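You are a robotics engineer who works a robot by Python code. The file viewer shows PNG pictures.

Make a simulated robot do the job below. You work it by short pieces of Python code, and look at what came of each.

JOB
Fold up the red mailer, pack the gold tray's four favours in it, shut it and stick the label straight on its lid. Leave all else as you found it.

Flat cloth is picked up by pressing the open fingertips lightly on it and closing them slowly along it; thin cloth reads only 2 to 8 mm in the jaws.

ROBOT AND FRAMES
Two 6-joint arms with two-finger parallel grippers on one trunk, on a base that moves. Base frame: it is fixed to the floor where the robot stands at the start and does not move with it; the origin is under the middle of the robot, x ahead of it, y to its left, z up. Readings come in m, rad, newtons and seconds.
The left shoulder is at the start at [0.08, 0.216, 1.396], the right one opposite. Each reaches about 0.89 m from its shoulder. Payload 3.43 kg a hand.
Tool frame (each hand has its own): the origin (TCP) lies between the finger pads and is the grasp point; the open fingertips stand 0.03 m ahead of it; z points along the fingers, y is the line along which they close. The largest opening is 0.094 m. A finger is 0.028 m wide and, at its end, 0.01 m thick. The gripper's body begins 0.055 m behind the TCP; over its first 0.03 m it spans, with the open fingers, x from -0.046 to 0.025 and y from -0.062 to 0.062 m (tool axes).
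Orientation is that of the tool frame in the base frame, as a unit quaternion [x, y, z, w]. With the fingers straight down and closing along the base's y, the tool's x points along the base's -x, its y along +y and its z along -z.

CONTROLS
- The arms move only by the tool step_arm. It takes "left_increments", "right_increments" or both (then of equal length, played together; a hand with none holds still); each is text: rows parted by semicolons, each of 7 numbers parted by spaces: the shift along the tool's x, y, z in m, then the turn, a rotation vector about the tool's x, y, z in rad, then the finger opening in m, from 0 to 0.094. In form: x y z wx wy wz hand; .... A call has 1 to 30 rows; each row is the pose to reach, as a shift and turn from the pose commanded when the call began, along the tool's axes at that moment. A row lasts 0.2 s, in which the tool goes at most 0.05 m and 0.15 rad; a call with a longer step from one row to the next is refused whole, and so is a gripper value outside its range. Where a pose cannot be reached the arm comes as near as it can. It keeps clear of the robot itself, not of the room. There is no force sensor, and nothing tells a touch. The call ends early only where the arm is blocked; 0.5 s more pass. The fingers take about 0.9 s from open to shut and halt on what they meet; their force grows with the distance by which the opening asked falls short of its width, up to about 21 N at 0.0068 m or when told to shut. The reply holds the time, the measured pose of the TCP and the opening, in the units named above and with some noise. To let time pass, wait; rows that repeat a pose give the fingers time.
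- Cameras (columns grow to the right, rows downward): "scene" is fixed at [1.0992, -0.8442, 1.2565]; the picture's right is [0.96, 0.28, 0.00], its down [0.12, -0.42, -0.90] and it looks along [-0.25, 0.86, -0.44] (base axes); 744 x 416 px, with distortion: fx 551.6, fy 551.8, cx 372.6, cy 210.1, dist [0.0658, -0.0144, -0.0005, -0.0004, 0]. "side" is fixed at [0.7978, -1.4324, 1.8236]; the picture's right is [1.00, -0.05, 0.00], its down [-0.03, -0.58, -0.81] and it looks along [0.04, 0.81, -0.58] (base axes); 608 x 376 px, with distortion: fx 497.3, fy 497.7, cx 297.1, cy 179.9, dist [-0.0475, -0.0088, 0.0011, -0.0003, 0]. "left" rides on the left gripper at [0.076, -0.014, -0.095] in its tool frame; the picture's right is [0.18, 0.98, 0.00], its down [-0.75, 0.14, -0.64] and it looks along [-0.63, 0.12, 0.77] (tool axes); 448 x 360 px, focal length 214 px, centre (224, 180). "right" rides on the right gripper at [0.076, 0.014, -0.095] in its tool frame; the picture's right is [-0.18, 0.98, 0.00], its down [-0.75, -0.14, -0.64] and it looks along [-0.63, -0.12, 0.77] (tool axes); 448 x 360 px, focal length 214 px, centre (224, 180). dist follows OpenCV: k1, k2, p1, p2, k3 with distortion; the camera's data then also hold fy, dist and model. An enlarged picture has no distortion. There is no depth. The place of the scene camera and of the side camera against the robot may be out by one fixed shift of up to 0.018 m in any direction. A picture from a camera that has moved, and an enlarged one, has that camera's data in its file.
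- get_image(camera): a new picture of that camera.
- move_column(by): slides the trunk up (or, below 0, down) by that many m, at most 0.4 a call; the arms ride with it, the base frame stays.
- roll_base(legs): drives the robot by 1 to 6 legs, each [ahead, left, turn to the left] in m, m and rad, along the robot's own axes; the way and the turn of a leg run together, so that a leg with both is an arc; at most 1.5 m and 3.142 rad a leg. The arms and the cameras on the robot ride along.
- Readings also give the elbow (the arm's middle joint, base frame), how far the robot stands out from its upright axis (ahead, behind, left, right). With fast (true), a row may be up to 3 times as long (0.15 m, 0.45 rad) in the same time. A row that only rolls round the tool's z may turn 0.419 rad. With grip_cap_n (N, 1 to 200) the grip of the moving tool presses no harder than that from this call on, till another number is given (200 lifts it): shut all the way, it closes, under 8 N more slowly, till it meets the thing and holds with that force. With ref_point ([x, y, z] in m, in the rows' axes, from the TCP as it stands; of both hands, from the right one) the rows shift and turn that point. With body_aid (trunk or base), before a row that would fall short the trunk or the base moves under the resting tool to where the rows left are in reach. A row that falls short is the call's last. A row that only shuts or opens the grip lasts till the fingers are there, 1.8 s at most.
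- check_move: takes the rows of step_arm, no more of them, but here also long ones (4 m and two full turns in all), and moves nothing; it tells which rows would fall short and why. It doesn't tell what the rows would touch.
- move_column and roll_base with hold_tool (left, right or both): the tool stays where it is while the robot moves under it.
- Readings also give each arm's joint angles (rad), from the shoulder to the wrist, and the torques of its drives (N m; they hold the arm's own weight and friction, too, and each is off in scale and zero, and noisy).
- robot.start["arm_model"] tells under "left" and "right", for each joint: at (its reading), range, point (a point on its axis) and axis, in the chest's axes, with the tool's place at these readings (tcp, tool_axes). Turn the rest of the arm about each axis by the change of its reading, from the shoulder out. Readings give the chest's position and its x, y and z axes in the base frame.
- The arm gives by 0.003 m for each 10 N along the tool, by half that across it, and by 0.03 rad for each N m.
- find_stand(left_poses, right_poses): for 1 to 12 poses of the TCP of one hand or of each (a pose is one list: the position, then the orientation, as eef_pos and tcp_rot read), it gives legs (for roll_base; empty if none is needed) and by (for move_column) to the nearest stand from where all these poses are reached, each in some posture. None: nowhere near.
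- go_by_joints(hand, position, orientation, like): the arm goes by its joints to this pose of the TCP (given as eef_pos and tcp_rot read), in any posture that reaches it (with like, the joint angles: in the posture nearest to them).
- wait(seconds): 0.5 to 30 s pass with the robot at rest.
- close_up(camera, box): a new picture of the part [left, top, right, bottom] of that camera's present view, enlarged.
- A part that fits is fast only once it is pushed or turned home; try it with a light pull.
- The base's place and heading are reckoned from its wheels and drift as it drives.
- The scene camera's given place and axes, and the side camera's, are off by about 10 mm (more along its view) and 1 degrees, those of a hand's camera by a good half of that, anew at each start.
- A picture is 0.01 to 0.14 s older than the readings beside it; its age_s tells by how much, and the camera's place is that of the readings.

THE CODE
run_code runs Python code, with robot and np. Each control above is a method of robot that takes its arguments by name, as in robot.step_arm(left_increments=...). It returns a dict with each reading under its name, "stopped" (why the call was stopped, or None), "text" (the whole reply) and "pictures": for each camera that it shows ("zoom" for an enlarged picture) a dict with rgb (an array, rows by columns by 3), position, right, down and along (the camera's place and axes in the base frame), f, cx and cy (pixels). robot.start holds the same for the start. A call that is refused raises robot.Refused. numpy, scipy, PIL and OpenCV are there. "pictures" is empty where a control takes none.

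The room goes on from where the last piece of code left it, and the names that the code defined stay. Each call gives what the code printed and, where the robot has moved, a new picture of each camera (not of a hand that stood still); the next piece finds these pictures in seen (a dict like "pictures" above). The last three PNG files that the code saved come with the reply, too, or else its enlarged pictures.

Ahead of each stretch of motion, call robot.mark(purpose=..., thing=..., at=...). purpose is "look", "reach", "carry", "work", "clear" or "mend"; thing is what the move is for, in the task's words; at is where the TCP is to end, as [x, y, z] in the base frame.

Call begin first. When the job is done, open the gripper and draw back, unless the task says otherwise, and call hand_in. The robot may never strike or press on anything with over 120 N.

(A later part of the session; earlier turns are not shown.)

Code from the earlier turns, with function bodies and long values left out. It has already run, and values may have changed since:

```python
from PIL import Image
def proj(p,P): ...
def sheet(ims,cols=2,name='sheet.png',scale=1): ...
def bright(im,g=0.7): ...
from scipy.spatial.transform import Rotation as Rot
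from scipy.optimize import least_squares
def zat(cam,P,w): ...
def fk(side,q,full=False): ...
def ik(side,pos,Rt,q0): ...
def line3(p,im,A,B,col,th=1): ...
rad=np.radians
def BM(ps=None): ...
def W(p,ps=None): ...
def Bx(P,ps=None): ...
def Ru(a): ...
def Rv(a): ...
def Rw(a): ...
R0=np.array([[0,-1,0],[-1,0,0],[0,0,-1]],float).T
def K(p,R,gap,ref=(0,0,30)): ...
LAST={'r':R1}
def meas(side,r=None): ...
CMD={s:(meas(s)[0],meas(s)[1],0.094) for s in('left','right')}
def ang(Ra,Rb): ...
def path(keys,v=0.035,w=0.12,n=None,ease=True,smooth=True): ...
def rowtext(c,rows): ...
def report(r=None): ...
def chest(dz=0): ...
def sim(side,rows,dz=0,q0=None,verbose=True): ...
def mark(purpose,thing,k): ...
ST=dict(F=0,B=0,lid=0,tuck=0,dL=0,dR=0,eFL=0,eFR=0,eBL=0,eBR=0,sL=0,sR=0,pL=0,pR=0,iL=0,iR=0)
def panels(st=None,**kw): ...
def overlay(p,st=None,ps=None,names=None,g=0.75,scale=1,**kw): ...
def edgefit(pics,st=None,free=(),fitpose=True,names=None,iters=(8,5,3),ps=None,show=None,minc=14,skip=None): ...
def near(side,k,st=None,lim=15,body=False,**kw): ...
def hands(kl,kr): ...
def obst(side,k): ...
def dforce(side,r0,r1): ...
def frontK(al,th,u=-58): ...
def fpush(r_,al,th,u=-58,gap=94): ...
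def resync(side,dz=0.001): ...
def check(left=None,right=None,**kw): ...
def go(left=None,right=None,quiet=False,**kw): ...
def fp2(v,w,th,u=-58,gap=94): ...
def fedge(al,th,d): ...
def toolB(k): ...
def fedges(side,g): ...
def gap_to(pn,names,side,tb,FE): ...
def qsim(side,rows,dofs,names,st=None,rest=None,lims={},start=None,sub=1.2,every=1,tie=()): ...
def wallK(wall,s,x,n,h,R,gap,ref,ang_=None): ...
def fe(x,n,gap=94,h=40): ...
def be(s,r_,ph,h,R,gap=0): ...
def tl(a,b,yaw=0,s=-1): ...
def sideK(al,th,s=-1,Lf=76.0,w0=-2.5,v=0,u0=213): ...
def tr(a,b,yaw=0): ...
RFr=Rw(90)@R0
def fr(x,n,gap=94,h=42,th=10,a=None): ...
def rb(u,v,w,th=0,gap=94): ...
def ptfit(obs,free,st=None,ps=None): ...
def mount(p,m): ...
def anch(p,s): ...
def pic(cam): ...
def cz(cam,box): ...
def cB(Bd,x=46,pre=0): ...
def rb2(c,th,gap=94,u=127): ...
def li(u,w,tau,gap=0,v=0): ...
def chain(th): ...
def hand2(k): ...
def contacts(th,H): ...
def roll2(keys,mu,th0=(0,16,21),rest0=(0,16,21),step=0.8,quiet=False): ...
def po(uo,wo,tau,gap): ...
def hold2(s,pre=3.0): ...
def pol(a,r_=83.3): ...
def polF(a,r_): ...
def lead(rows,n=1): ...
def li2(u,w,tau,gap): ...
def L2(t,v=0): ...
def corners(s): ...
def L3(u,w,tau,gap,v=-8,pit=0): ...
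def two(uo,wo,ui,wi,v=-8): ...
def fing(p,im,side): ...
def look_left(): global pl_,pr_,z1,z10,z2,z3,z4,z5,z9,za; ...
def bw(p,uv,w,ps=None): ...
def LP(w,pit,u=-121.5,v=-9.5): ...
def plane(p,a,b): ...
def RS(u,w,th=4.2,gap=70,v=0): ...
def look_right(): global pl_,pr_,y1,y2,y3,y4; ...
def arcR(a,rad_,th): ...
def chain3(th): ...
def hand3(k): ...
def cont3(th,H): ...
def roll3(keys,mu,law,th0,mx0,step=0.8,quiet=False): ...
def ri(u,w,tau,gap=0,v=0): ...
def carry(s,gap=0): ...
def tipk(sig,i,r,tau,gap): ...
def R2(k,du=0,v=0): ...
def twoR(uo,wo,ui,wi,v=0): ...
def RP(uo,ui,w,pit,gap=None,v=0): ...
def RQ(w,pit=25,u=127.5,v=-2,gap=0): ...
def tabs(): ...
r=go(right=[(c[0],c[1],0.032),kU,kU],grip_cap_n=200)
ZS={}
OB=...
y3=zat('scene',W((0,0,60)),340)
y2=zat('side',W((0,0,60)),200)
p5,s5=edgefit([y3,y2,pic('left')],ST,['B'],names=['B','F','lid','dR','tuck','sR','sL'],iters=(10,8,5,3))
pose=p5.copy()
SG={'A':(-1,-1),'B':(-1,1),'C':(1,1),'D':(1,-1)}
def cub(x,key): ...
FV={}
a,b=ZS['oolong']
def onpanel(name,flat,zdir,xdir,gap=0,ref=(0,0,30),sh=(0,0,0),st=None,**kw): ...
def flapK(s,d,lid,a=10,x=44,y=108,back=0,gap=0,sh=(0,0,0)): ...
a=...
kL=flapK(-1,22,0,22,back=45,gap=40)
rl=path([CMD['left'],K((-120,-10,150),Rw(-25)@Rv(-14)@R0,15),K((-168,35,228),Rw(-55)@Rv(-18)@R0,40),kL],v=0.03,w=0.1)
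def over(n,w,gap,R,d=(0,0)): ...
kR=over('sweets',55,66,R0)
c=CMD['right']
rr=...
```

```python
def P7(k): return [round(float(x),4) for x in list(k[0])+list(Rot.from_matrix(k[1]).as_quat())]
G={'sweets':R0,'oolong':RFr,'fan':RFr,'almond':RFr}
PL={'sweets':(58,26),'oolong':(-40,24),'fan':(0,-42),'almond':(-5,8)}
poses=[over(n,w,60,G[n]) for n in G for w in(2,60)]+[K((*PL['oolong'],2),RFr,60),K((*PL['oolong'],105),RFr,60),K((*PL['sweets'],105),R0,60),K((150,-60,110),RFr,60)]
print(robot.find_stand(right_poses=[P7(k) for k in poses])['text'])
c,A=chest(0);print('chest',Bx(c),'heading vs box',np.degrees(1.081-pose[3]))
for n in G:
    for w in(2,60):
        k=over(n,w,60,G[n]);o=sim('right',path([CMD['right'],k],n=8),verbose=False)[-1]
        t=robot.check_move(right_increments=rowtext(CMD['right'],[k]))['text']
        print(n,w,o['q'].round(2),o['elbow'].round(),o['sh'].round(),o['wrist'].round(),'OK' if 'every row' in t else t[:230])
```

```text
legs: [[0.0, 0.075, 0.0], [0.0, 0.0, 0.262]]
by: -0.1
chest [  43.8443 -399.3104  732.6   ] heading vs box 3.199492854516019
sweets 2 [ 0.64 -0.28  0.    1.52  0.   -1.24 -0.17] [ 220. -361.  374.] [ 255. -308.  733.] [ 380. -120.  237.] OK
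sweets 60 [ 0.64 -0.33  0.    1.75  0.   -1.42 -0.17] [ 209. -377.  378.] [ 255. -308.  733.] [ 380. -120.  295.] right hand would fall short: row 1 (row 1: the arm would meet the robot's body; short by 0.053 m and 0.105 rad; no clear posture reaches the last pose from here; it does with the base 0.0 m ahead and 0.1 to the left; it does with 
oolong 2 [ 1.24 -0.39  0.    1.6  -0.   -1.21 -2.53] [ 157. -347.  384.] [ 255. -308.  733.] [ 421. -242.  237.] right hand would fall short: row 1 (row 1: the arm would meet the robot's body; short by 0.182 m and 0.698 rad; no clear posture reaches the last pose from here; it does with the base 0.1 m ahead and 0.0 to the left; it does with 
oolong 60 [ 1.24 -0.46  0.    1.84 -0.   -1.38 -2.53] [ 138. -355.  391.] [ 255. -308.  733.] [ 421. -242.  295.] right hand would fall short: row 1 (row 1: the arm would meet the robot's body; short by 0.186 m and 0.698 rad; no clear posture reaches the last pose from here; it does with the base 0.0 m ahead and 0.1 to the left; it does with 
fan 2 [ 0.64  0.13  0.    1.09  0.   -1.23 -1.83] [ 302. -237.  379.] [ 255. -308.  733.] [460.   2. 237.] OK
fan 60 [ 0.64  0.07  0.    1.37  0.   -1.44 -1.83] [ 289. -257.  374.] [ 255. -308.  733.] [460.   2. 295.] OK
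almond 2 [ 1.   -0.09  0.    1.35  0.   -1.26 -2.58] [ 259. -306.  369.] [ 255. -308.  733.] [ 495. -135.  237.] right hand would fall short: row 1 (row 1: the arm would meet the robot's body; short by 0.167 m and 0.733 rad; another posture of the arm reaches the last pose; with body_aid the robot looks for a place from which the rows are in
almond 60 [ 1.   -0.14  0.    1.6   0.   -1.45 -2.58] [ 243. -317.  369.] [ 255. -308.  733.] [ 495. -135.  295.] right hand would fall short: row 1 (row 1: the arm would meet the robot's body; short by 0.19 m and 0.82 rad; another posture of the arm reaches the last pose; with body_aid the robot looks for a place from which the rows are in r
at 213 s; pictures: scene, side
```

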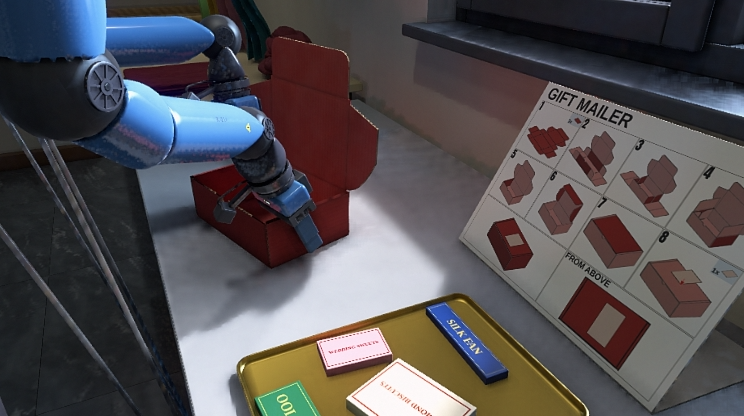

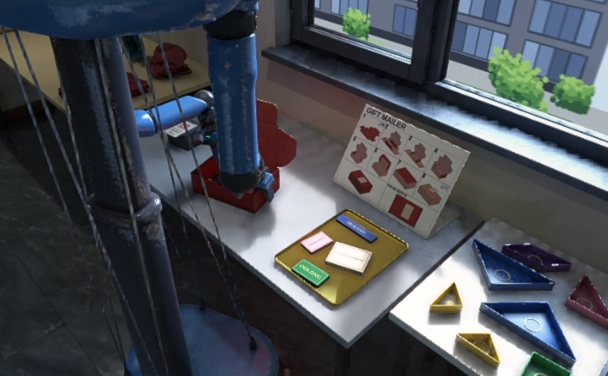

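```python
AM=robot.start['arm_model'];print([(j.get('range'),) for j in AM['right']['joints']] if 'joints' in AM['right'] else AM['right'])
cB_=Bx(chest(0)[0])
for (u,v,w) in[(380,-120,20),(380,-120,35),(380,-120,45),(440,-150,30),(455,-150,30),(470,-150,30),(490,-200,30),(510,-200,30),(300,-100,100),(300,-120,100),(250,-130,100),(250,-150,100),(200,-150,100),(200,-180,100),(100,-200,100)]:
    k=K((u,v,w),R0,60);pth=path([CMD['right'],K((350,-20,90),R0,60),k],n=12);o=sim('right',pth,verbose=False)[-1]
    t=robot.check_move(right_increments=rowtext(CMD['right'],pth))['text']
    print((u,v,w),o['q'][:4].round(2),o['elbow'].round(),round(np.hypot(*(o['elbow']-cB_)[:2])),round(np.hypot(*(o['wrist']-cB_)[:2])),'OK' if 'every row' in t else t[27:110])
```

```text
{'at': [0.17593, 0.44611, 0.0, 1.40255, 0.0, -1.84865, -0.17593], 'range': [[-1.8675, 1.8675], [-1.15192, 2.16421], [0.0, 0.0], [0.03491, 2.56563], [-2.86234, 2.86234], [-2.00713, 2.00713], [-3.00197, 3.00197]], 'point': [[0.0796, -0.2156, 0.1021], [0.0796, -0.2156, 0.0002], [0.1258, -0.2238, -0.0978], [0.2665, -0.2489, -0.3107], [0.3728, -0.2677, -0.3184], [0.5772, -0.3041, -0.2591], [0.5772, -0.3041, -0.3291]], 'axis': [[0.0003, 0.0, -1.0], [-0.1751, -0.9846, 0.0], [0.0, 0.0, 0.0], [-0.1751, -0.9846, 0.0], [0.9467, -0.1684, 0.2746], [-0.1751, -0.9846, 0.0], [0.0004, -0.0001, -1.0]], 'slides': [False, False, False, False, False, False, False], 'tcp': [0.5773, -0.3041, -0.4641], 'tool_axes': [[-1.0, 0.0, -0.0004], [0.0, 1.0, -0.0001], [0.0004, -0.0001, -1.0]]}
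(380, -120, 20) [ 0.64 -0.3   0.    1.6 ] [ 216. -367.  375.] 175 437 : row 12 (row 12: the arm would meet the robot's body; short by 0.016 m and 0.0 rad
(380, -120, 35) [ 0.64 -0.31  0.    1.66] [ 213. -371.  376.] 172 437 : row 12 (row 12: the arm would meet the robot's body; short by 0.021 m and 0.0 rad
(380, -120, 45) [ 0.64 -0.32  0.    1.7 ] [ 211. -374.  377.] 169 437 : row 12 (row 12: the arm would meet the robot's body; short by 0.023 m and 0.0 rad
(440, -150, 30) [ 0.92 -0.26  0.    1.6 ] [ 211. -346.  373.] 176 468 : row 11, 12 (row 11: the arm would meet the robot's body; short by 0.027 m and 0.0
(455, -150, 30) [ 0.96 -0.23  0.    1.58] [ 219. -337.  371.] 185 481 : row 12 (row 12: the arm would meet the robot's body; short by 0.005 m and 0.0 rad
(470, -150, 30) [ 0.99 -0.2   0.    1.55] [ 227. -329.  370.] 196 494 OK
(490, -200, 30) [ 1.19 -0.22  0.    1.57] [ 216. -326.  371.] 187 489 : row 10, 11, 12 (row 10: the arm would meet the robot's body; short by 0.034 m and
(510, -200, 30) [ 1.22 -0.17  0.    1.52] [ 232. -318.  369.] 205 507 OK
(300, -100, 100) [ 0.27 -0.39  0.    1.92] [ 233. -409.  383.] 190 394 OK
(300, -120, 100) [ 0.29 -0.44  0.    1.96] [ 227. -426.  389.] 185 379 OK
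(250, -130, 100) [ 0.03 -0.48  0.    1.98] [ 259. -444.  395.] 219 339 OK
(250, -150, 100) [ 0.02 -0.54  0.    2.01] [ 260. -462.  403.] 225 324 OK
(200, -150, 100) [-0.28 -0.51  0.    2.  ] [ 303. -446.  399.] 263 294 OK
(200, -180, 100) [-0.35 -0.59  0.    2.04] [ 322. -465.  411.] 286 269 OK
(100, -200, 100) [-0.91 -0.45  0.    1.97] [ 358. -380.  391.] 315 207 : row 12 (row 12: the arm would meet the robot's body; short by 0.007 m and 0.0 rad
at 213 s; pictures: scene, side
```

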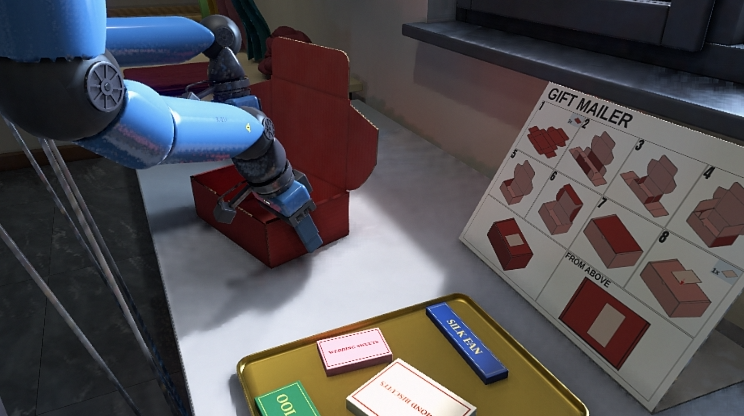

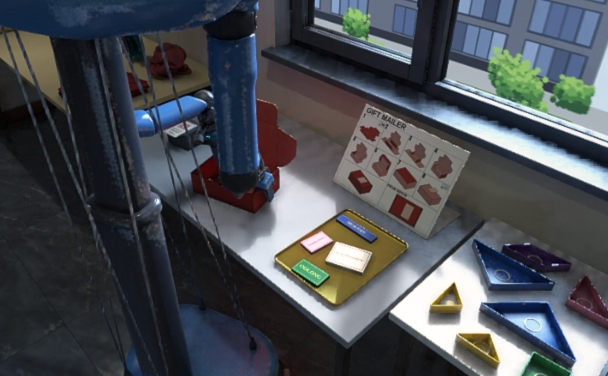

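```python
def chestB(du=0,dv=0,dth=0,dz=0):
    c,A=chest(dz);return c+BM()@np.array([du,dv,0])/1000,Rot.from_euler('z',dth,degrees=True).as_matrix()@A
def score(side,rows,b,q0,full=False):
    c,A=chestB(*b);q=np.array(q0,float);m_=9;el=999;wr=999;e_=0;dq=0;s6=9;Q=[]
    for i,(p,R,g) in enumerate(rows):
        qn,e,m=ik(side,A.T@(p-c),A.T@R,q);P=fk(side,qn,True)[2]
        if i: dq=max(dq,np.abs(qn-q).max())
        q=qn;m_=min(m_,m,q[3]-0.35);e_=max(e_,e);el=min(el,np.hypot(*P[3][:2])*1000);wr=min(wr,np.hypot(*P[5][:2])*1000);s6=min(s6,abs(q[5]));Q.append(q)
    o=dict(e=round(e_,3),m=round(m_,2),el=round(el),wr=round(wr),s6=round(s6,2),dq=round(dq,2))
    return (o,np.array(Q)) if full else o
qR=[0.3,-0.1,0,1.5,0,-1.4,-0.8];qL=[0,0,0,1.6,0,-1.6,-1.0]
A_=[over(n,w,60,G[n]) for n in G for w in(2,70)]+[K((*PL['oolong'],2),RFr,60),K((*PL['oolong'],105),RFr,60),K((*PL['sweets'],105),R0,60),K((150,-60,110),RFr,60)]
def Bset(s,a=25,sl=50): return [flapK(s,0 if s>0 else 22,0,a,back=35),flapK(s,45,0,a),flapK(s,95,0,a)]+[flapK(s,95,l,a,sh=(0,l*sl/58,0)) for l in(20,40,58)]
import time;t0=time.time()
for b in[(du,dv,th,0) for du,dv in((-60,0),(-100,10),(-140,25),(-180,35),(-100,-40),(-140,-20)) for th in(-15,0,15)]:
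    print(b,score('right',A_,b,qR),'|',score('right',Bset(1),b,qR),'|',score('left',Bset(-1),b,qL))
print(time.time()-t0)
```

```text
(-60, 0, -15, 0) {'e': np.float64(0.0), 'm': np.float64(0.11), 'el': 169, 'wr': 378, 's6': np.float64(1.0), 'dq': np.float64(2.19)} | {'e': np.float64(0.0), 'm': np.float64(0.14), 'el': 227, 'wr': 231, 's6': np.float64(0.58), 'dq': np.float64(1.13)} | {'e': np.float64(0.0), 'm': np.float64(0.15), 'el': 219, 'wr': 216, 's6': np.float64(0.8), 'dq': np.float64(1.22)}
(-60, 0, 0, 0) {'e': np.float64(0.0), 'm': np.float64(0.32), 'el': 155, 'wr': 378, 's6': np.float64(1.18), 'dq': np.float64(2.26)} | {'e': np.float64(0.0), 'm': np.float64(0.05), 'el': 229, 'wr': 231, 's6': np.float64(0.62), 'dq': np.float64(1.18)} | {'e': np.float64(0.0), 'm': np.float64(0.21), 'el': 229, 'wr': 216, 's6': np.float64(0.73), 'dq': np.float64(1.16)}
(-60, 0, 15, 0) {'e': np.float64(0.0), 'm': np.float64(0.04), 'el': 174, 'wr': 378, 's6': np.float64(1.2), 'dq': np.float64(2.26)} | {'e': np.float64(0.005), 'm': np.float64(0.0), 'el': 204, 'wr': 231, 's6': np.float64(0.62), 'dq': np.float64(1.24)} | {'e': np.float64(0.0), 'm': np.float64(0.27), 'el': 218, 'wr': 216, 's6': np.float64(0.65), 'dq': np.float64(1.12)}
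(-100, 10, -15, 0) {'e': np.float64(0.0), 'm': np.float64(0.17), 'el': 193, 'wr': 389, 's6': np.float64(1.03), 'dq': np.float64(2.17)} | {'e': np.float64(0.0), 'm': np.float64(0.1), 'el': 230, 'wr': 247, 's6': np.float64(0.44), 'dq': np.float64(1.4)} | {'e': np.float64(0.0), 'm': np.float64(0.19), 'el': 219, 'wr': 194, 's6': np.float64(0.98), 'dq': np.float64(1.23)}
(-100, 10, 0, 0) {'e': np.float64(0.0), 'm': np.float64(0.24), 'el': 190, 'wr': 389, 's6': np.float64(1.14), 'dq': np.float64(2.22)} | {'e': np.float64(0.0), 'm': np.float64(0.01), 'el': 225, 'wr': 247, 's6': np.float64(0.43), 'dq': np.float64(1.24)} | {'e': np.float64(0.0), 'm': np.float64(0.24), 'el': 226, 'wr': 194, 's6': np.float64(0.88), 'dq': np.float64(1.16)}
(-100, 10, 15, 0) {'e': np.float64(0.001), 'm': np.float64(0.0), 'el': 163, 'wr': 389, 's6': np.float64(1.16), 'dq': np.float64(2.19)} | {'e': np.float64(0.013), 'm': np.float64(0.0), 'el': 195, 'wr': 247, 's6': np.float64(0.29), 'dq': np.float64(1.91)} | {'e': np.float64(0.0), 'm': np.float64(0.3), 'el': 209, 'wr': 194, 's6': np.float64(0.77), 'dq': np.float64(1.12)}
(-140, 25, -15, 0) {'e': np.float64(0.002), 'm': np.float64(-0.13), 'el': 221, 'wr': 399, 's6': np.float64(0.87), 'dq': np.float64(2.15)} | {'e': np.float64(0.0), 'm': np.float64(0.06), 'el': 230, 'wr': 265, 's6': np.float64(0.3), 'dq': np.float64(1.14)} | {'e': np.float64(0.0), 'm': np.float64(0.24), 'el': 222, 'wr': 173, 's6': np.float64(1.14), 'dq': np.float64(1.22)}
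(-140, 25, 0, 0) {'e': np.float64(0.0), 'm': np.float64(0.17), 'el': 197, 'wr': 399, 's6': np.float64(1.08), 'dq': np.float64(2.17)} | {'e': np.float64(0.006), 'm': np.float64(0.0), 'el': 216, 'wr': 265, 's6': np.float64(0.2), 'dq': np.float64(1.16)} | {'e': np.float64(0.0), 'm': np.float64(0.28), 'el': 220, 'wr': 173, 's6': np.float64(1.01), 'dq': np.float64(1.16)}
(-140, 25, 15, 0) {'e': np.float64(0.012), 'm': np.float64(0.0), 'el': 134, 'wr': 399, 's6': np.float64(1.1), 'dq': np.float64(2.08)} | {'e': np.float64(0.021), 'm': np.float64(0.0), 'el': 86, 'wr': 265, 's6': np.float64(0.28), 'dq': np.float64(1.19)} | {'e': np.float64(0.0), 'm': np.float64(0.32), 'el': 200, 'wr': 173, 's6': np.float64(0.89), 'dq': np.float64(1.12)}
(-180, 35, -15, 0) {'e': np.float64(0.014), 'm': np.float64(-0.13), 'el': 219, 'wr': 400, 's6': np.float64(0.85), 'dq': np.float64(2.12)} | {'e': np.float64(0.0), 'm': np.float64(0.03), 'el': 227, 'wr': 291, 's6': np.float64(0.22), 'dq': np.float64(1.1)} | {'e': np.float64(0.0), 'm': np.float64(0.29), 'el': 227, 'wr': 165, 's6': np.float64(1.24), 'dq': np.float64(1.2)}
(-180, 35, 0, 0) {'e': np.float64(0.001), 'm': np.float64(-0.13), 'el': 181, 'wr': 400, 's6': np.float64(0.87), 'dq': np.float64(2.13)} | {'e': np.float64(0.012), 'm': np.float64(0.0), 'el': 162, 'wr': 291, 's6': np.float64(0.27), 'dq': np.float64(1.61)} | {'e': np.float64(0.0), 'm': np.float64(0.31), 'el': 210, 'wr': 165, 's6': np.float64(1.11), 'dq': np.float64(1.14)}
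(-180, 35, 15, 0) {'e': np.float64(0.019), 'm': np.float64(-0.13), 'el': 119, 'wr': 400, 's6': np.float64(0.88), 'dq': np.float64(2.09)} | {'e': np.float64(0.027), 'm': np.float64(0.0), 'el': 32, 'wr': 291, 's6': np.float64(0.78), 'dq': np.float64(1.1)} | {'e': np.float64(0.0), 'm': np.float64(0.35), 'el': 178, 'wr': 165, 's6': np.float64(0.98), 'dq': np.float64(1.12)}
(-100, -40, -15, 0) {'e': np.float64(0.016), 'm': np.float64(-0.13), 'el': 217, 'wr': 432, 's6': np.float64(0.85), 'dq': np.float64(2.11)} | {'e': np.float64(0.0), 'm': np.float64(0.2), 'el': 232, 'wr': 287, 's6': np.float64(0.42), 'dq': np.float64(1.64)} | {'e': np.float64(0.0), 'm': np.float64(0.21), 'el': 231, 'wr': 242, 's6': np.float64(0.82), 'dq': np.float64(1.17)}
(-100, -40, 0, 0) {'e': np.float64(0.0), 'm': np.float64(0.11), 'el': 203, 'wr': 432, 's6': np.float64(1.0), 'dq': np.float64(2.17)} | {'e': np.float64(0.0), 'm': np.float64(0.08), 'el': 228, 'wr': 287, 's6': np.float64(0.39), 'dq': np.float64(1.59)} | {'e': np.float64(0.0), 'm': np.float64(0.28), 'el': 230, 'wr': 242, 's6': np.float64(0.76), 'dq': np.float64(1.13)}
(-100, -40, 15, 0) {'e': np.float64(0.0), 'm': np.float64(0.16), 'el': 183, 'wr': 432, 's6': np.float64(1.08), 'dq': np.float64(2.18)} | {'e': np.float64(0.001), 'm': np.float64(0.0), 'el': 194, 'wr': 287, 's6': np.float64(0.25), 'dq': np.float64(1.25)} | {'e': np.float64(0.0), 'm': np.float64(0.36), 'el': 203, 'wr': 242, 's6': np.float64(0.68), 'dq': np.float64(1.11)}
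(-140, -20, -15, 0) {'e': np.float64(0.021), 'm': np.float64(-0.13), 'el': 232, 'wr': 436, 's6': np.float64(0.84), 'dq': np.float64(2.11)} | {'e': np.float64(0.0), 'm': np.float64(0.14), 'el': 232, 'wr': 296, 's6': np.float64(0.31), 'dq': np.float64(1.09)} | {'e': np.float64(0.0), 'm': np.float64(0.25), 'el': 230, 'wr': 218, 's6': np.float64(0.99), 'dq': np.float64(1.18)}
(-140, -20, 0, 0) {'e': np.float64(0.003), 'm': np.float64(-0.13), 'el': 209, 'wr': 436, 's6': np.float64(0.87), 'dq': np.float64(2.15)} | {'e': np.float64(0.0), 'm': np.float64(0.04), 'el': 216, 'wr': 296, 's6': np.float64(0.24), 'dq': np.float64(1.12)} | {'e': np.float64(0.0), 'm': np.float64(0.3), 'el': 220, 'wr': 218, 's6': np.float64(0.9), 'dq': np.float64(1.13)}
(-140, -20, 15, 0) {'e': np.float64(0.0), 'm': np.float64(0.04), 'el': 163, 'wr': 436, 's6': np.float64(0.96), 'dq': np.float64(2.14)} | {'e': np.float64(0.01), 'm': np.float64(0.0), 'el': 144, 'wr': 296, 's6': np.float64(0.21), 'dq': np.float64(1.18)} | {'e': np.float64(0.0), 'm': np.float64(0.37), 'el': 189, 'wr': 218, 's6': np.float64(0.8), 'dq': np.float64(1.11)}
22.222729682922363
at 213 s; pictures: none, as the robot has not moved
```

```python
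for b in[(-85,-40,0,0),(-90,-40,0,0),(-75,-55,0,0),(-90,-40,0,-0.02)]:
    o,Q=score('right',A_,b,qR,True);print(b,o,Q[:,3].min().round(2),score('left',Bset(-1),b,qL))
c=CMD['right']
kR=K((468,-80,95),Rw(-24)@R0,66)
rr=path([c,K((124,0,60),Ru(12)@R0,32),K((128,-2,102),Ru(3)@R0,34),K((230,-15,118),Rw(-7)@R0,60),kR],v=0.043)
kL=K((-90,10,160),Rw(-20)@Rv(-14)@R0,30)
rl=path([CMD['left'],kL],n=8)
print(len(rr),near('left',kL,lim=40),[obst('right',k) for k in rr[-4:]],check(rl,rr))
```

```text
(-85, -40, 0, 0) {'e': np.float64(0.0), 'm': np.float64(0.23), 'el': 190, 'wr': 425, 's6': np.float64(1.05), 'dq': np.float64(2.18)} 0.58 {'e': np.float64(0.0), 'm': np.float64(0.26), 'el': 231, 'wr': 246, 's6': np.float64(0.72), 'dq': np.float64(1.13)}
(-90, -40, 0, 0) {'e': np.float64(0.0), 'm': np.float64(0.2), 'el': 194, 'wr': 427, 's6': np.float64(1.04), 'dq': np.float64(2.18)} 0.55 {'e': np.float64(0.0), 'm': np.float64(0.27), 'el': 231, 'wr': 245, 's6': np.float64(0.74), 'dq': np.float64(1.13)}
(-75, -55, 0, 0) {'e': np.float64(0.0), 'm': np.float64(0.17), 'el': 187, 'wr': 434, 's6': np.float64(1.02), 'dq': np.float64(2.17)} 0.52 {'e': np.float64(0.0), 'm': np.float64(0.27), 'el': 232, 'wr': 263, 's6': np.float64(0.67), 'dq': np.float64(1.12)}
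(-90, -40, 0, -0.02) {'e': np.float64(0.0), 'm': np.float64(0.34), 'el': 191, 'wr': 427, 's6': np.float64(1.17), 'dq': np.float64(2.18)} 0.75 {'e': np.float64(0.0), 'm': np.float64(0.21), 'el': 231, 'wr': 245, 's6': np.float64(0.77), 'dq': np.float64(1.1)}
13 {'lid': 38, 'tuck': 36, 'dL': 38} [(666, 217), (700, 215), (730, 211), (754, 207)] True
at 213 s; pictures: scene, side
```

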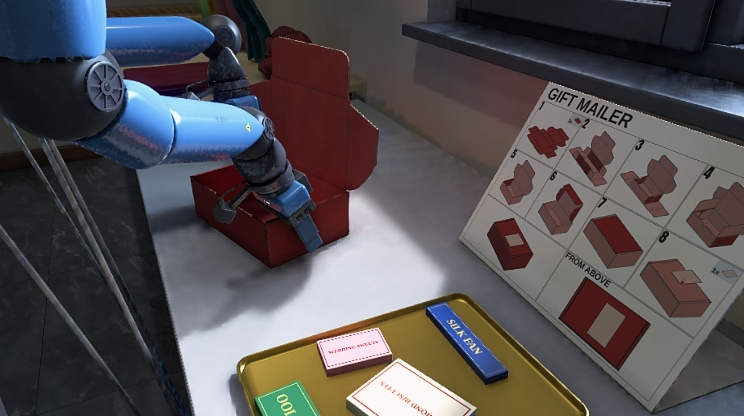

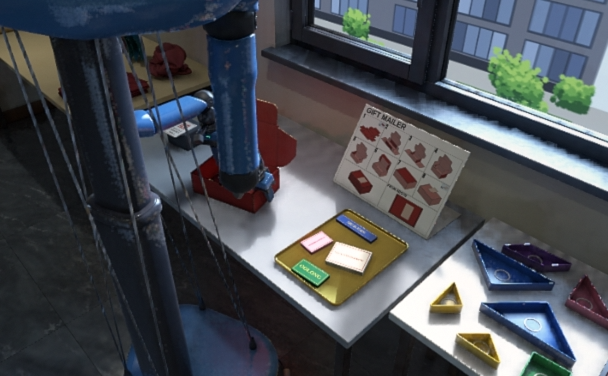

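```python
mark('reach','wedding sweets',over('sweets',95,66,R0))
r=go(left=rl,right=rr)
pre_=pic('right');preL=pic('left');rpre=r
r=robot.roll_base(legs=[[-0.035,0.094,0.0]]);LAST['r']=r;print(r['text'][-520:]);print(r['stopped'])
resync('left',0);resync('right',0);report()
post_=pic('right')
def drawfv(p,names=None,g=0.75,scale=1,FV_=None):
    im=overlay(p,names=['none'],g=g,scale=scale);q=dict(p)
    if scale!=1:
        for k in('f','fy'):
            if k in q:q[k]=q[k]*scale
        q['cx']=(q['cx']+.5)*scale-.5;q['cy']=(q['cy']+.5)*scale-.5
    for n,x in (FV_ or FV).items():
        if names and n not in names: continue
        for a,b in('AB','BC','CD','DA'): line3(q,im,W(cub(x,a)),W(cub(x,b)),(0,255,0))
    return im
sheet([drawfv(pre_,scale=1.8),drawfv(post_,scale=1.8)],2,'b.png')
```

```text
Traceback (most recent call last):
  File "code160", line 2, in <module>
    r=go(left=rl,right=rr)
  File "code50", line 14, in go
    r=_go(left,right,quiet,**kw)
  File "code18", line 57, in go
    r=robot.step_arm(**args,**kw);LAST['r']=r
Refused: row 6 steps farther than a row can; nothing moved
at 213 s; pictures: scene, side
```

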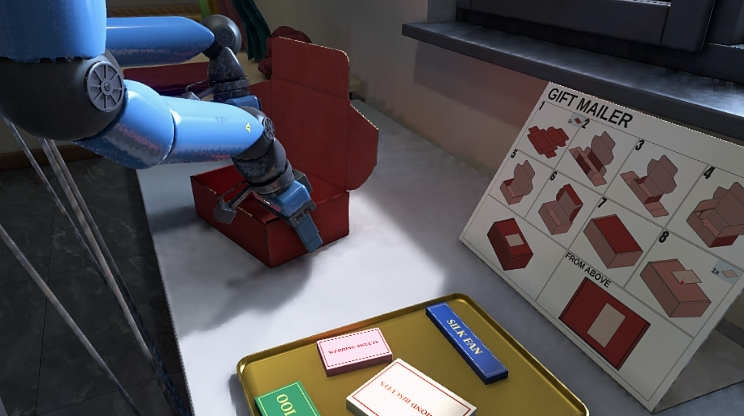

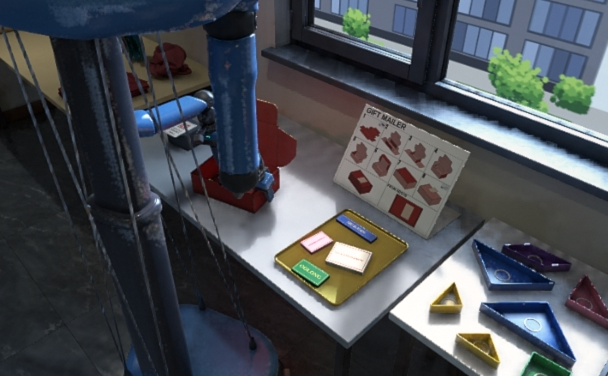

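```python
def fpath(keys,vmax=0.047,wmax=0.14,n0=None,**kw):
    n=n0 or 2
    while True:
        rows=path(keys,n=n,**kw);a=[keys[0]]+rows
        if all(np.linalg.norm(x[0]-y[0])<=vmax and ang(x[1],y[1])<=wmax for x,y in zip(a[:-1],a[1:])): return rows
        n+=1
rr=fpath([CMD['right'],K((124,0,60),Ru(12)@R0,32),K((128,-2,102),Ru(3)@R0,34),K((230,-15,118),Rw(-7)@R0,60),kR]);print(len(rr),[near('right',k,lim=4) for k in rr[:6]])
mark('reach','wedding sweets',over('sweets',95,66,R0))
r=go(left=rl,right=rr)
pre_=pic('right');preL=pic('left');rpre=r
r=robot.roll_base(legs=[[-0.035,0.094,0.0]]);LAST['r']=r;print(r['text'][-520:]);print(r['stopped'])
resync('left',0);resync('right',0);report()
post_=pic('right')
def drawfv(p,names=None,g=0.75,scale=1,FV_=None):
    im=overlay(p,names=['none'],g=g,scale=scale);q=dict(p)
    if scale!=1:
        for k in('f','fy'):
            if k in q:q[k]=q[k]*scale
        q['cx']=(q['cx']+.5)*scale-.5;q['cy']=(q['cy']+.5)*scale-.5
    for n,x in (FV_ or FV).items():
        if names and n not in names: continue
        for a,b in('AB','BC','CD','DA'): line3(q,im,W(cub(x,a)),W(cub(x,b)),(0,255,0))
    return im
sheet([drawfv(pre_,scale=1.8),drawfv(post_,scale=1.8)],2,'b.png')
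```

```text
15 [{}, {}, {}, {}, {}, {}]
left tip [-90.  10. 161.] meas-cmd [0. 0. 1.] rot [ 0.1  0.1 -0.3] gap 29.6 tq [-1.16, 8.33, 0.19, 5.38, 0.27, -0.07, -0.24]
right tip [465.4 -81.5  98. ] meas-cmd [-2.4 -1.7  3. ] rot [0.4 0.3 0.3] gap 66.2 tq [0.13, 7.21, 0.78, 6.03, -0.01, 0.06, 0.08]
t 217.9 chest [0.491, -0.3631, 1.4953] stopped None {}
-0.2988, 0.8892]
right_tcp_rot: [-0.301, 0.954, 0.004, 0.0]
right_finger_gap: 0.0662
right_joint angles: [0.813, -0.126, 0.0, 1.7, 0.005, -1.571, -0.347]
right_joint torques: [0.14, 7.1, 0.87, 5.73, 0.09, -0.08, 0.03]
right_elbow: [0.6131, -0.3826, 1.1342]
trunk travel left (down, up): [-0.827, 0.013]
robot x, y, heading: [0.3907, -0.3424, 1.076]
stands out: [0.486, 0.351, 0.355, 0.498]
chest position: [0.4002, -0.3482, 1.4957]
chest axes: [[0.474, 0.8805, -0.0014], [-0.8805, 0.474, 0.0037], [0.0039, -0.0005, 1.0]]
None
left tip [-176.5  -28.9  161.1] meas-cmd [0. 0. 0.] rot [0. 0. 0.] gap 29.6 tq [-1.26, 8.54, 0.02, 5.09, 0.21, -0.08, -0.17]
right tip [ 378.9 -120.4   96.5] meas-cmd [0. 0. 0.] rot [0. 0. 0.] gap 66.2 tq [0.14, 7.1, 0.87, 5.73, 0.09, -0.08, 0.03]
t 219.3 chest [0.4002, -0.3482, 1.4957] stopped None {}
at 219 s; pictures: scene, right, left, side, b.png
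```

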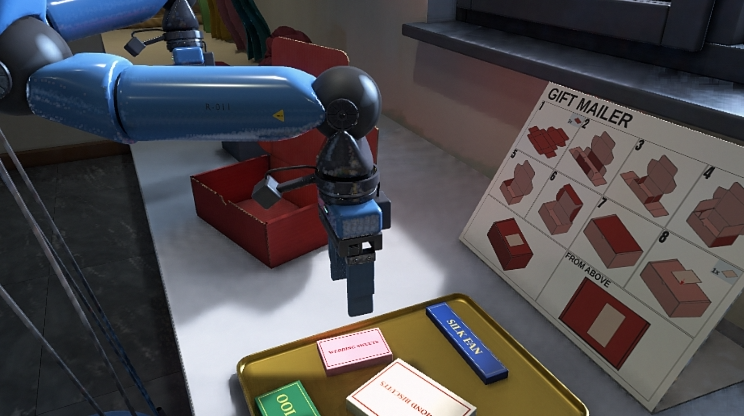

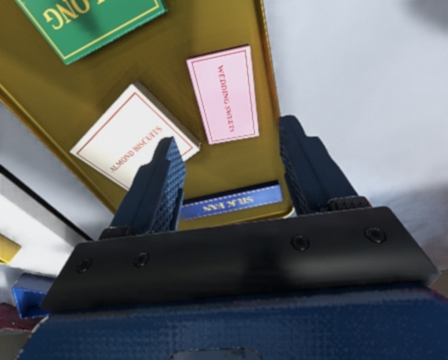

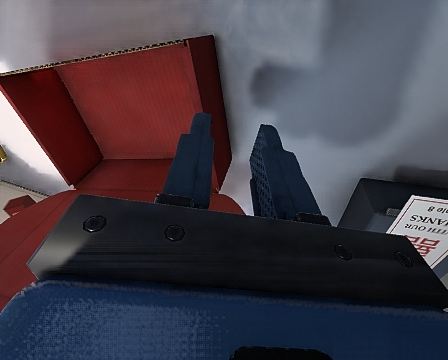

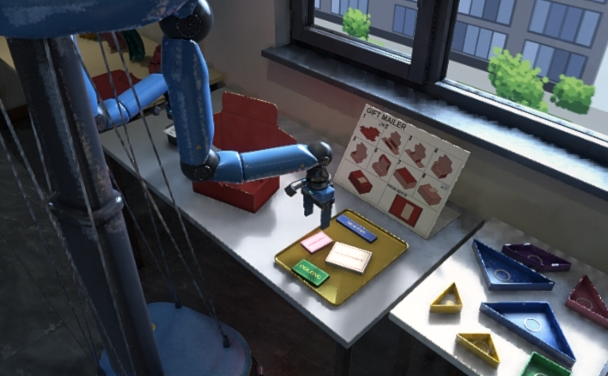

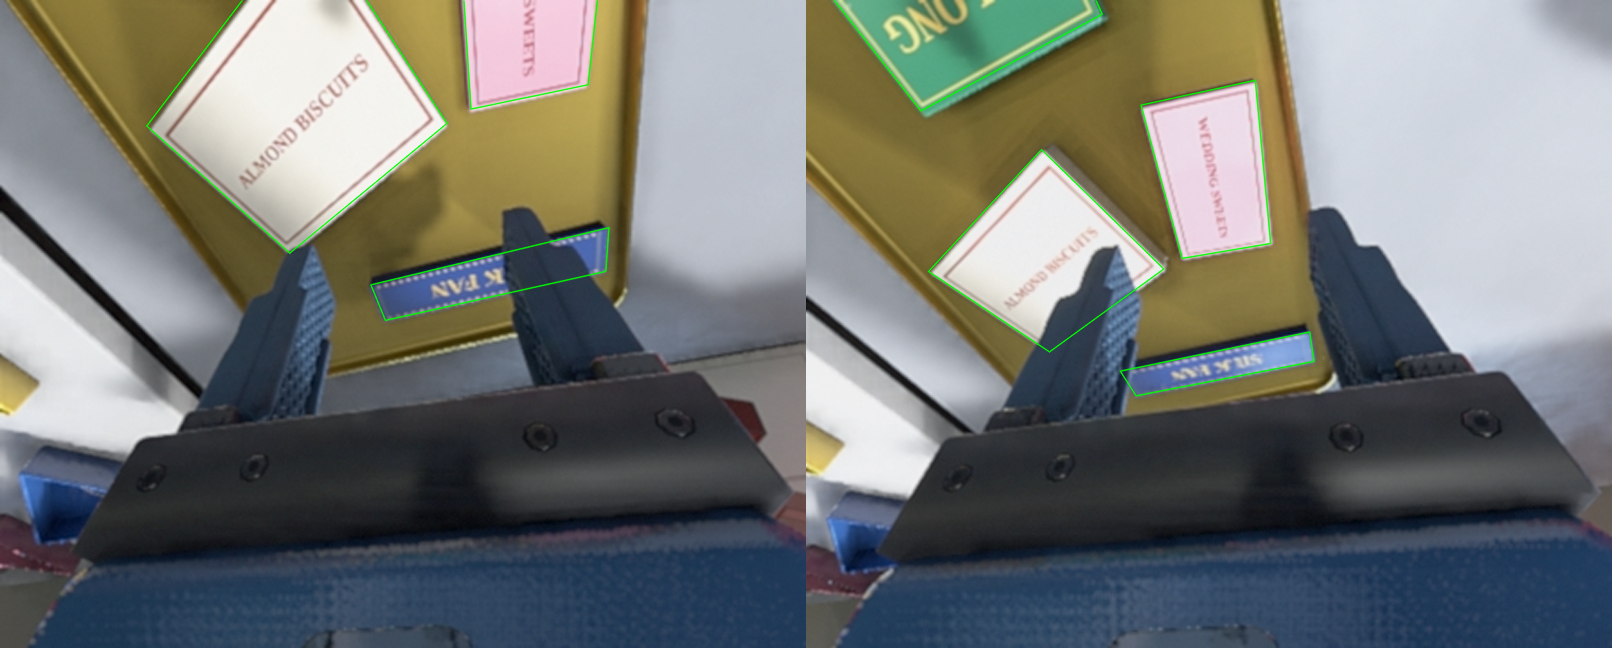

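```python
LAST['r']=robot.wait(seconds=0.5);resync('left',0);resync('right',0);report();rN=LAST['r']
y3=zat('scene',W((0,0,60)),340);y2=zat('side',W((0,0,80)),200);pl_=pic('left')
pS,sS=edgefit([y3,y2],ST,['B'],names=['B','F','lid','dR','tuck','sR','sL','pL'],iters=(8,5,3))
pH,sH=edgefit([pl_],sS,[],names=['base','F','sL','pL','iR','iL','B'],iters=(8,5,3))
sheet([overlay(pl_,scale=1.8),overlay(y2)],2,'b.png')
k=over('sweets',2.5,66,R0)
rows=fpath([CMD['right'],over('sweets',14,66,R0)],vmax=0.03)+[over('sweets',6,66,R0),k]
mark('reach','wedding sweets',k)
r=go(right=rows);print(dforce('right',rN,r))
r=go(right=[(k[0],k[1],0.049)])
```

```text
left tip [-179.9  -28.7  160.6] meas-cmd [0. 0. 0.] rot [0. 0. 0.] gap 29.6 tq [-1.3, 8.09, 0.29, 5.09, 0.31, 0.11, -0.21]
right tip [ 375.  -121.3   96.6] meas-cmd [0. 0. 0.] rot [0. 0. 0.] gap 66.2 tq [0.11, 7.27, 0.99, 5.89, -0.07, 0.07, 0.13]
t 219.8 chest [0.392, -0.348, 1.4949] stopped None {}
n [274, 184] med 0.5 shift [-0.1  0.2  0. ] yaw 0.01 {'B': np.float64(84.7)}
n [226] med 0.78 shift [-0.2  0.4  0. ] yaw -0.42 {}
left tip [-179.4  -28.7  160.7] meas-cmd [0.4 0.  0.1] rot [0. 0. 0.] gap 29.6 tq [-1.28, 8.66, 0.36, 5.0, 0.29, 0.03, -0.24]
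right tip [ 381.9 -120.9    2.5] meas-cmd [ 1.8 -0.9  0. ] rot [-0.2 -0.   0.2] gap 66.2 tq [0.14, 9.08, 0.87, 5.15, -0.02, 0.13, 0.04]
t 221.4 chest [0.3922, -0.3482, 1.4949] stopped None {}
[ 0.7  0.8 -2.1]
left tip [-179.6  -28.7  160.6] meas-cmd [0.3 0.1 0. ] rot [0. 0. 0.] gap 29.6 tq [-1.2, 8.24, 0.43, 4.83, 0.31, 0.07, -0.24]
right tip [ 382.2 -120.5    2.9] meas-cmd [ 2.  -0.5  0.4] rot [-0.2 -0.   0.2] gap 54.3 tq [-0.05, 8.23, 0.88, 5.63, -0.05, 0.0, 0.09]
t 222.3 chest [0.3921, -0.348, 1.4949] stopped None {}
at 222 s; pictures: scene, right, left, side, b.png
```

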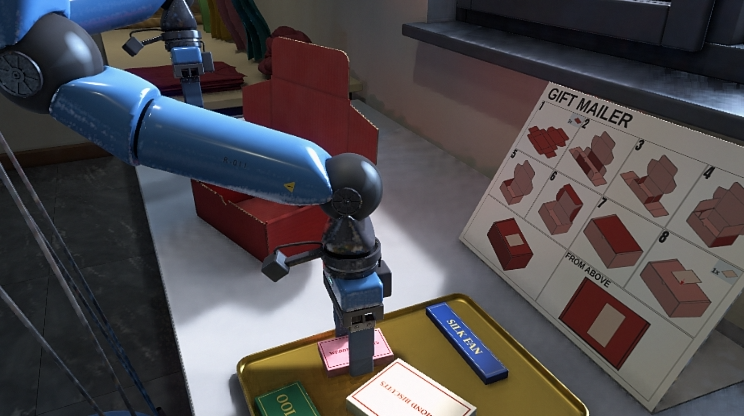

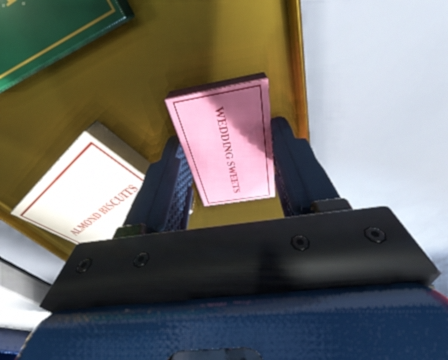

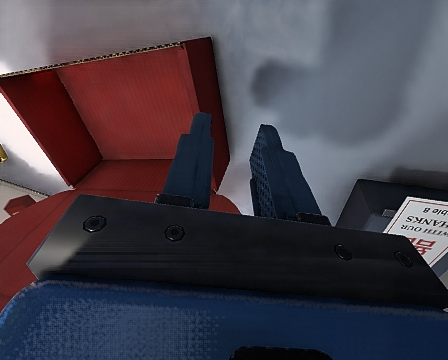

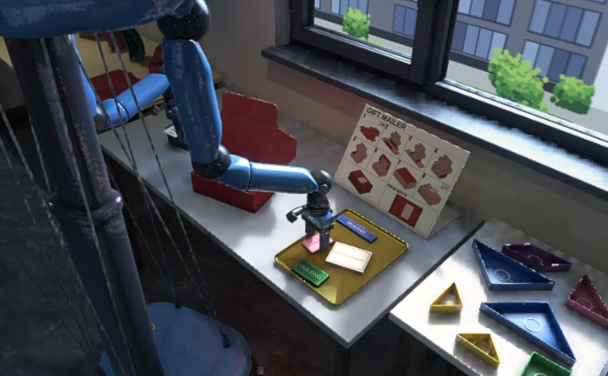

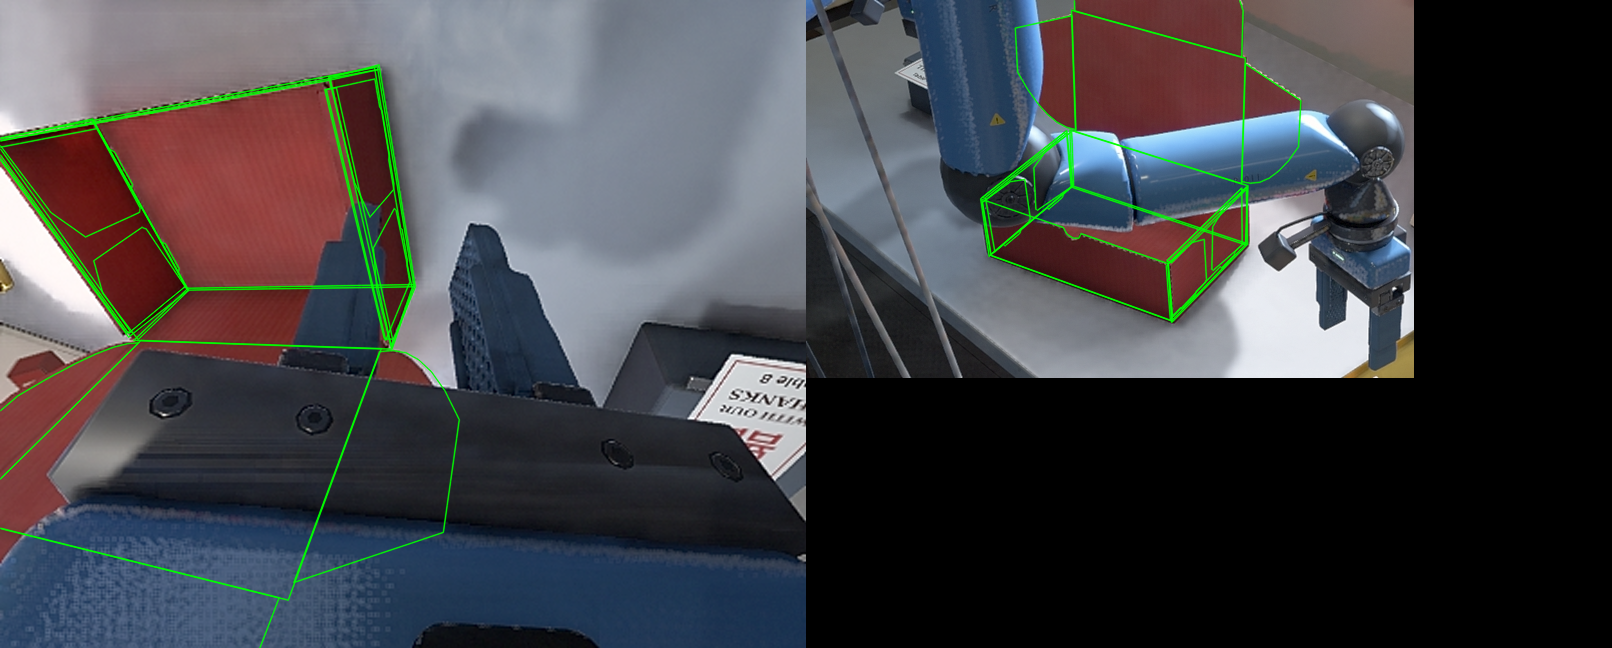

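```python
def carry_in(n,R,gap,wrel,via=(170,-10,114)):
    c=CMD['right'];u,v=PL[n];x=FV[n];p=Bx(c[0]+c[1]@[0,0,0.03])
    keys=[c,(c[0]+[0,0,0.035],c[1],c[2]),K(((p[0]+via[0])/2+25,(p[1]+via[1])/2-5,100),Rw(x[2]*0.6)@R,gap),K(via,Rw(x[2]*0.15)@R,gap),K((u+22,v*0.85,112),R,gap),K((u+2,v,88),R,gap),K((u,v,wrel+12),R,gap)]
    return fpath(keys,vmax=0.044)+[K((u,v,wrel+4),R,gap),K((u,v,wrel),R,gap)]
rows=carry_in('sweets',R0,49,4)
print(len(rows),[near('right',k,lim=9) for k in rows[6:]],hands(meas('left'),rows[-6]))
mark('carry','wedding sweets',rows[-1])
r=go(right=rows);print(dforce('right',rN,r))
k=CMD['right'];u,v=PL['sweets']
kO=over('oolong',50,76,RFr,(2,6))
rows=[(k[0],k[1],0.062)]+fpath([(k[0],k[1],0.062),K((u,v,60),R0,62),K((u+12,v-10,104),Rw(3)@R0,62),K((200,-50,115),Rw(25)@R0,70),K((370,-170,85),Rw(60)@R0,76),kO],vmax=0.046)
print(len(rows),[near('right',k,lim=9) for k in rows[:9]],check(None,rows),score('right',rows,(0,0,0,0),LAST['r']['right_joint angles']))
```

```text
17 [{}, {}, {}, {}, {}, {}, {}, {}, {}, {'base': 8}, {'base': 4}] 153
left tip [-179.6  -28.7  160.6] meas-cmd [0.3 0.1 0. ] rot [0. 0. 0.] gap 29.6 tq [-1.35, 8.5, 0.34, 5.08, 0.29, 0.03, -0.24]
right tip [59.4 25.6  4.6] meas-cmd [ 1.4 -0.4  0.6] rot [-0.1 -0.1 -0.1] gap 54.3 tq [-0.09, 13.29, 0.99, 5.66, -0.01, -0.02, 0.11]
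t 226.2 chest [0.3921, -0.3481, 1.4949] stopped None {}
[-0.6  0.7  3.6]
18 [{'base': 4}, {}, {}, {}, {}, {}, {}, {}, {}] True {'e': np.float64(0.0), 'm': np.float64(0.38), 'el': 189, 'wr': 459, 's6': np.float64(1.22), 'dq': np.float64(0.25)}
at 226 s; pictures: scene, right, side
```

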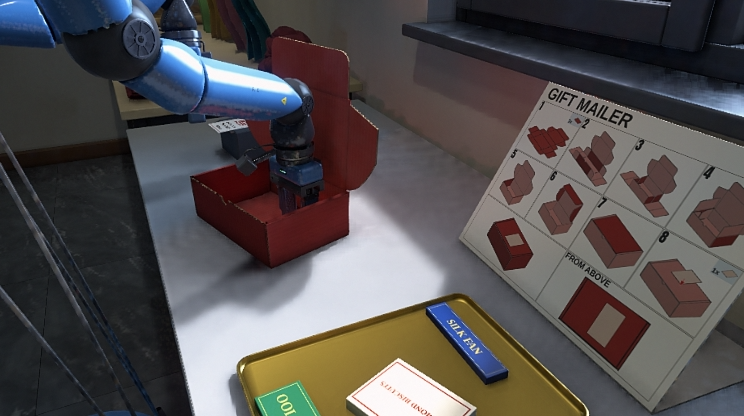

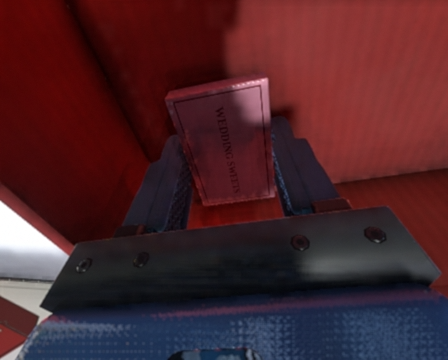

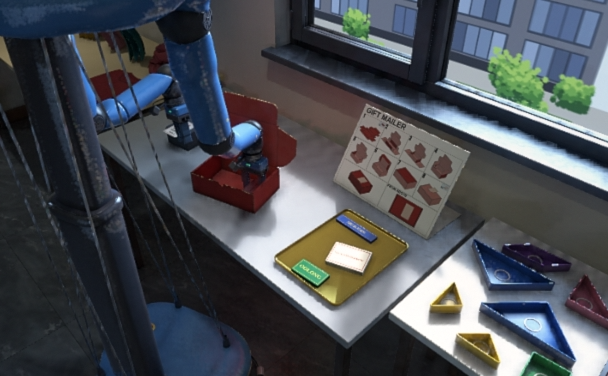

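```python
mark('reach','oolong',kO)
r=go(right=rows)
pr_=pic('right');zz=cz('right',[120,0,380,208])
sheet([drawfv(pr_,scale=1.8),drawfv(zz,scale=1.8)],2,'b.png')
```

```text
left tip [-179.7  -28.7  160.6] meas-cmd [0.2 0.  0. ] rot [0. 0. 0.] gap 29.6 tq [-1.2, 8.06, 0.15, 5.09, 0.31, 0.04, -0.24]
right tip [ 425.  -233.7   53. ] meas-cmd [1.9 2.2 3. ] rot [ 0.1 -0.2 -0. ] gap 76.1 tq [-0.35, 6.47, 0.94, 5.56, -0.04, 0.01, 0.14]
t 231.5 chest [0.3919, -0.348, 1.4949] stopped None {}
at 232 s; pictures: scene, right, side, b.png
```

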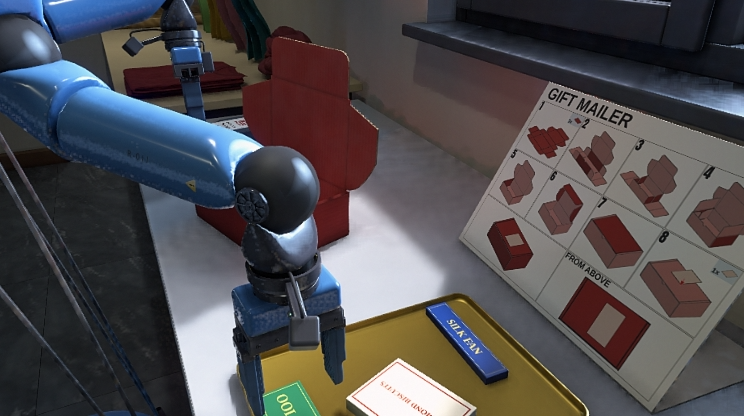

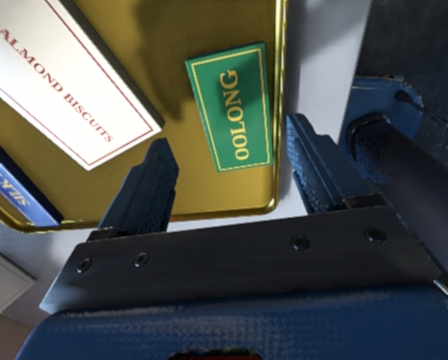

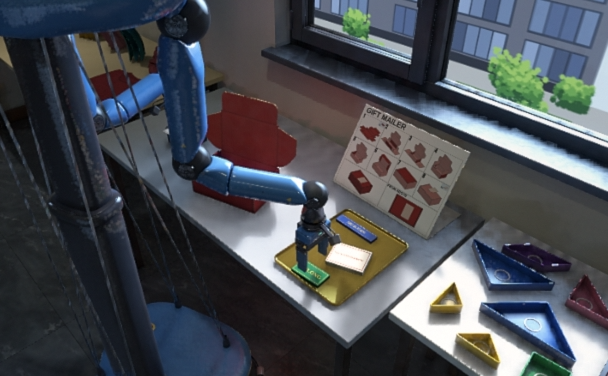

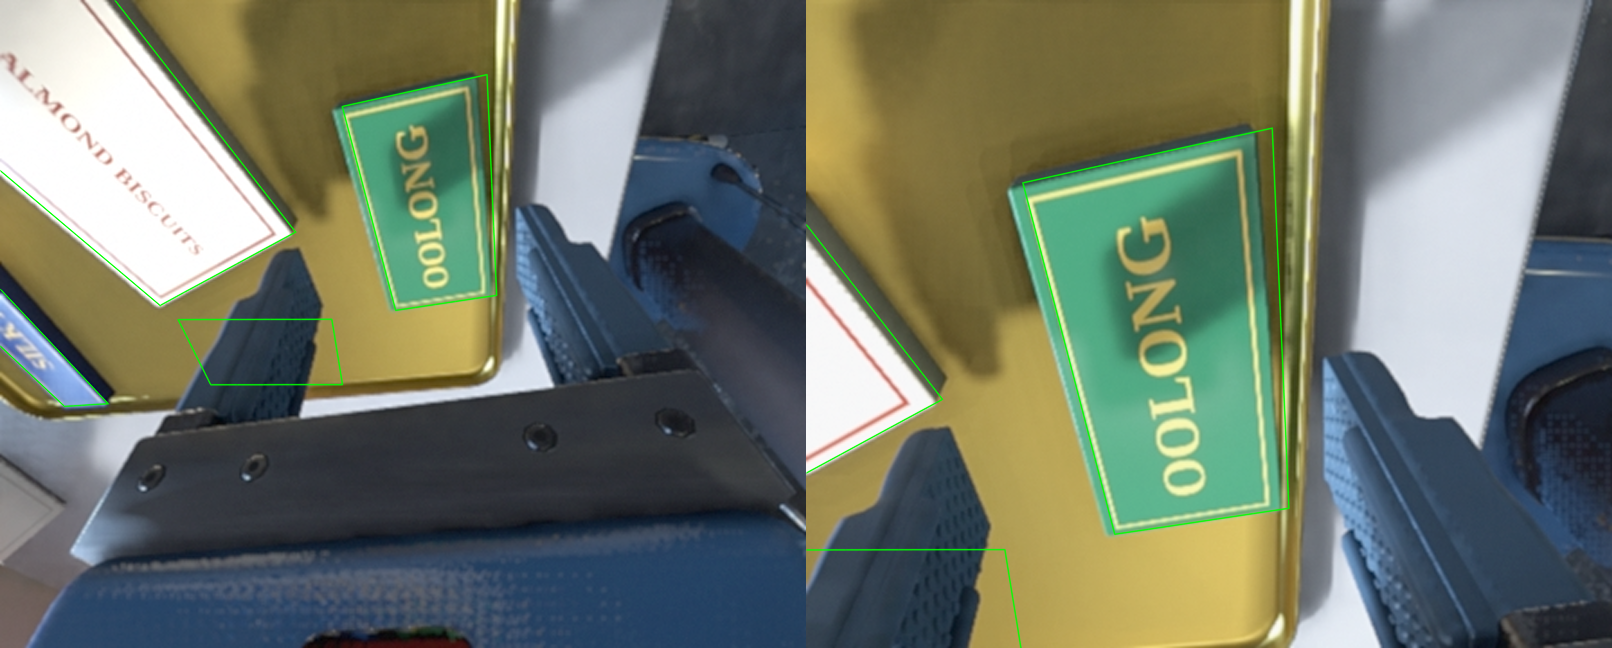

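```python
def zp(x,y): return ((x-806+.5)/1.8-.5,(y+.5)/1.8-.5)
C=np.array([bw(zz,zp(*q),13.7)[0] for q in[(1255,134),(1281,509),(1108,535),(1008,188)]]);print(C,C.mean(0))
x=FV['oolong'];e=np.array([np.sin(rad(-x[2])),np.cos(rad(x[2]))]);print(np.degrees(np.arctan2(*(C[0]-C[1])[1::-1])),np.degrees(np.arctan2(*(C[3]-C[2])[1::-1])),(C[3]-C[0])[:2]@e,(C[2]-C[1])[:2]@e)
for n,q,w in[('rim in',(1288,134),1),('rim in',(1288,320),1),('rim in',(1288,508),1),('rim out',(1326,134),9),('rim out',(1317,320),9),('rim out',(1307,508),9)]:
    P=bw(zz,zp(*q),w)[0];print(n,P,((P-C[0])[:2]@e).round(1))
A=np.array([bw(pr_,(q[0]/1.8,q[1]/1.8),17)[0] for q in[(292,234),(158,304)]]);print(A,cub(FV['almond'],'A'),cub(FV['almond'],'B'))
Image.fromarray(bright(cz('right',[250,60,310,108])['rgb'],.8)).resize((896,720),Image.BICUBIC).save('a.png')
```

```text
[[ 463.3 -276.1   13.7]
 [ 367.  -254.5   13.7]
 [ 379.3 -202.3   13.7]
 [ 475.8 -223.8   13.7]] [ 421.35  -239.175   13.7  ]
-12.642152327889862 -12.560237096845563 53.773011723531226 53.62943993956293
rim in [ 457.9 -284.     1. ] -8.9
rim in [ 416.8 -272.7    1. ] -7.5
rim in [ 356.5 -256.2    1. ] -5.4
rim out [ 456.2 -290.5    9. ] -15.7
rim out [ 417.3 -279.     9. ] -13.5
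rim out [ 360.4 -261.8    9. ] -9.9
[[ 440.  -181.2   17. ]
 [ 435.2  -93.8   17. ]] [ 440.7179 -183.1762   17.0941] [434.6949 -94.1648  17.0941]
at 232 s; pictures: a.png
```

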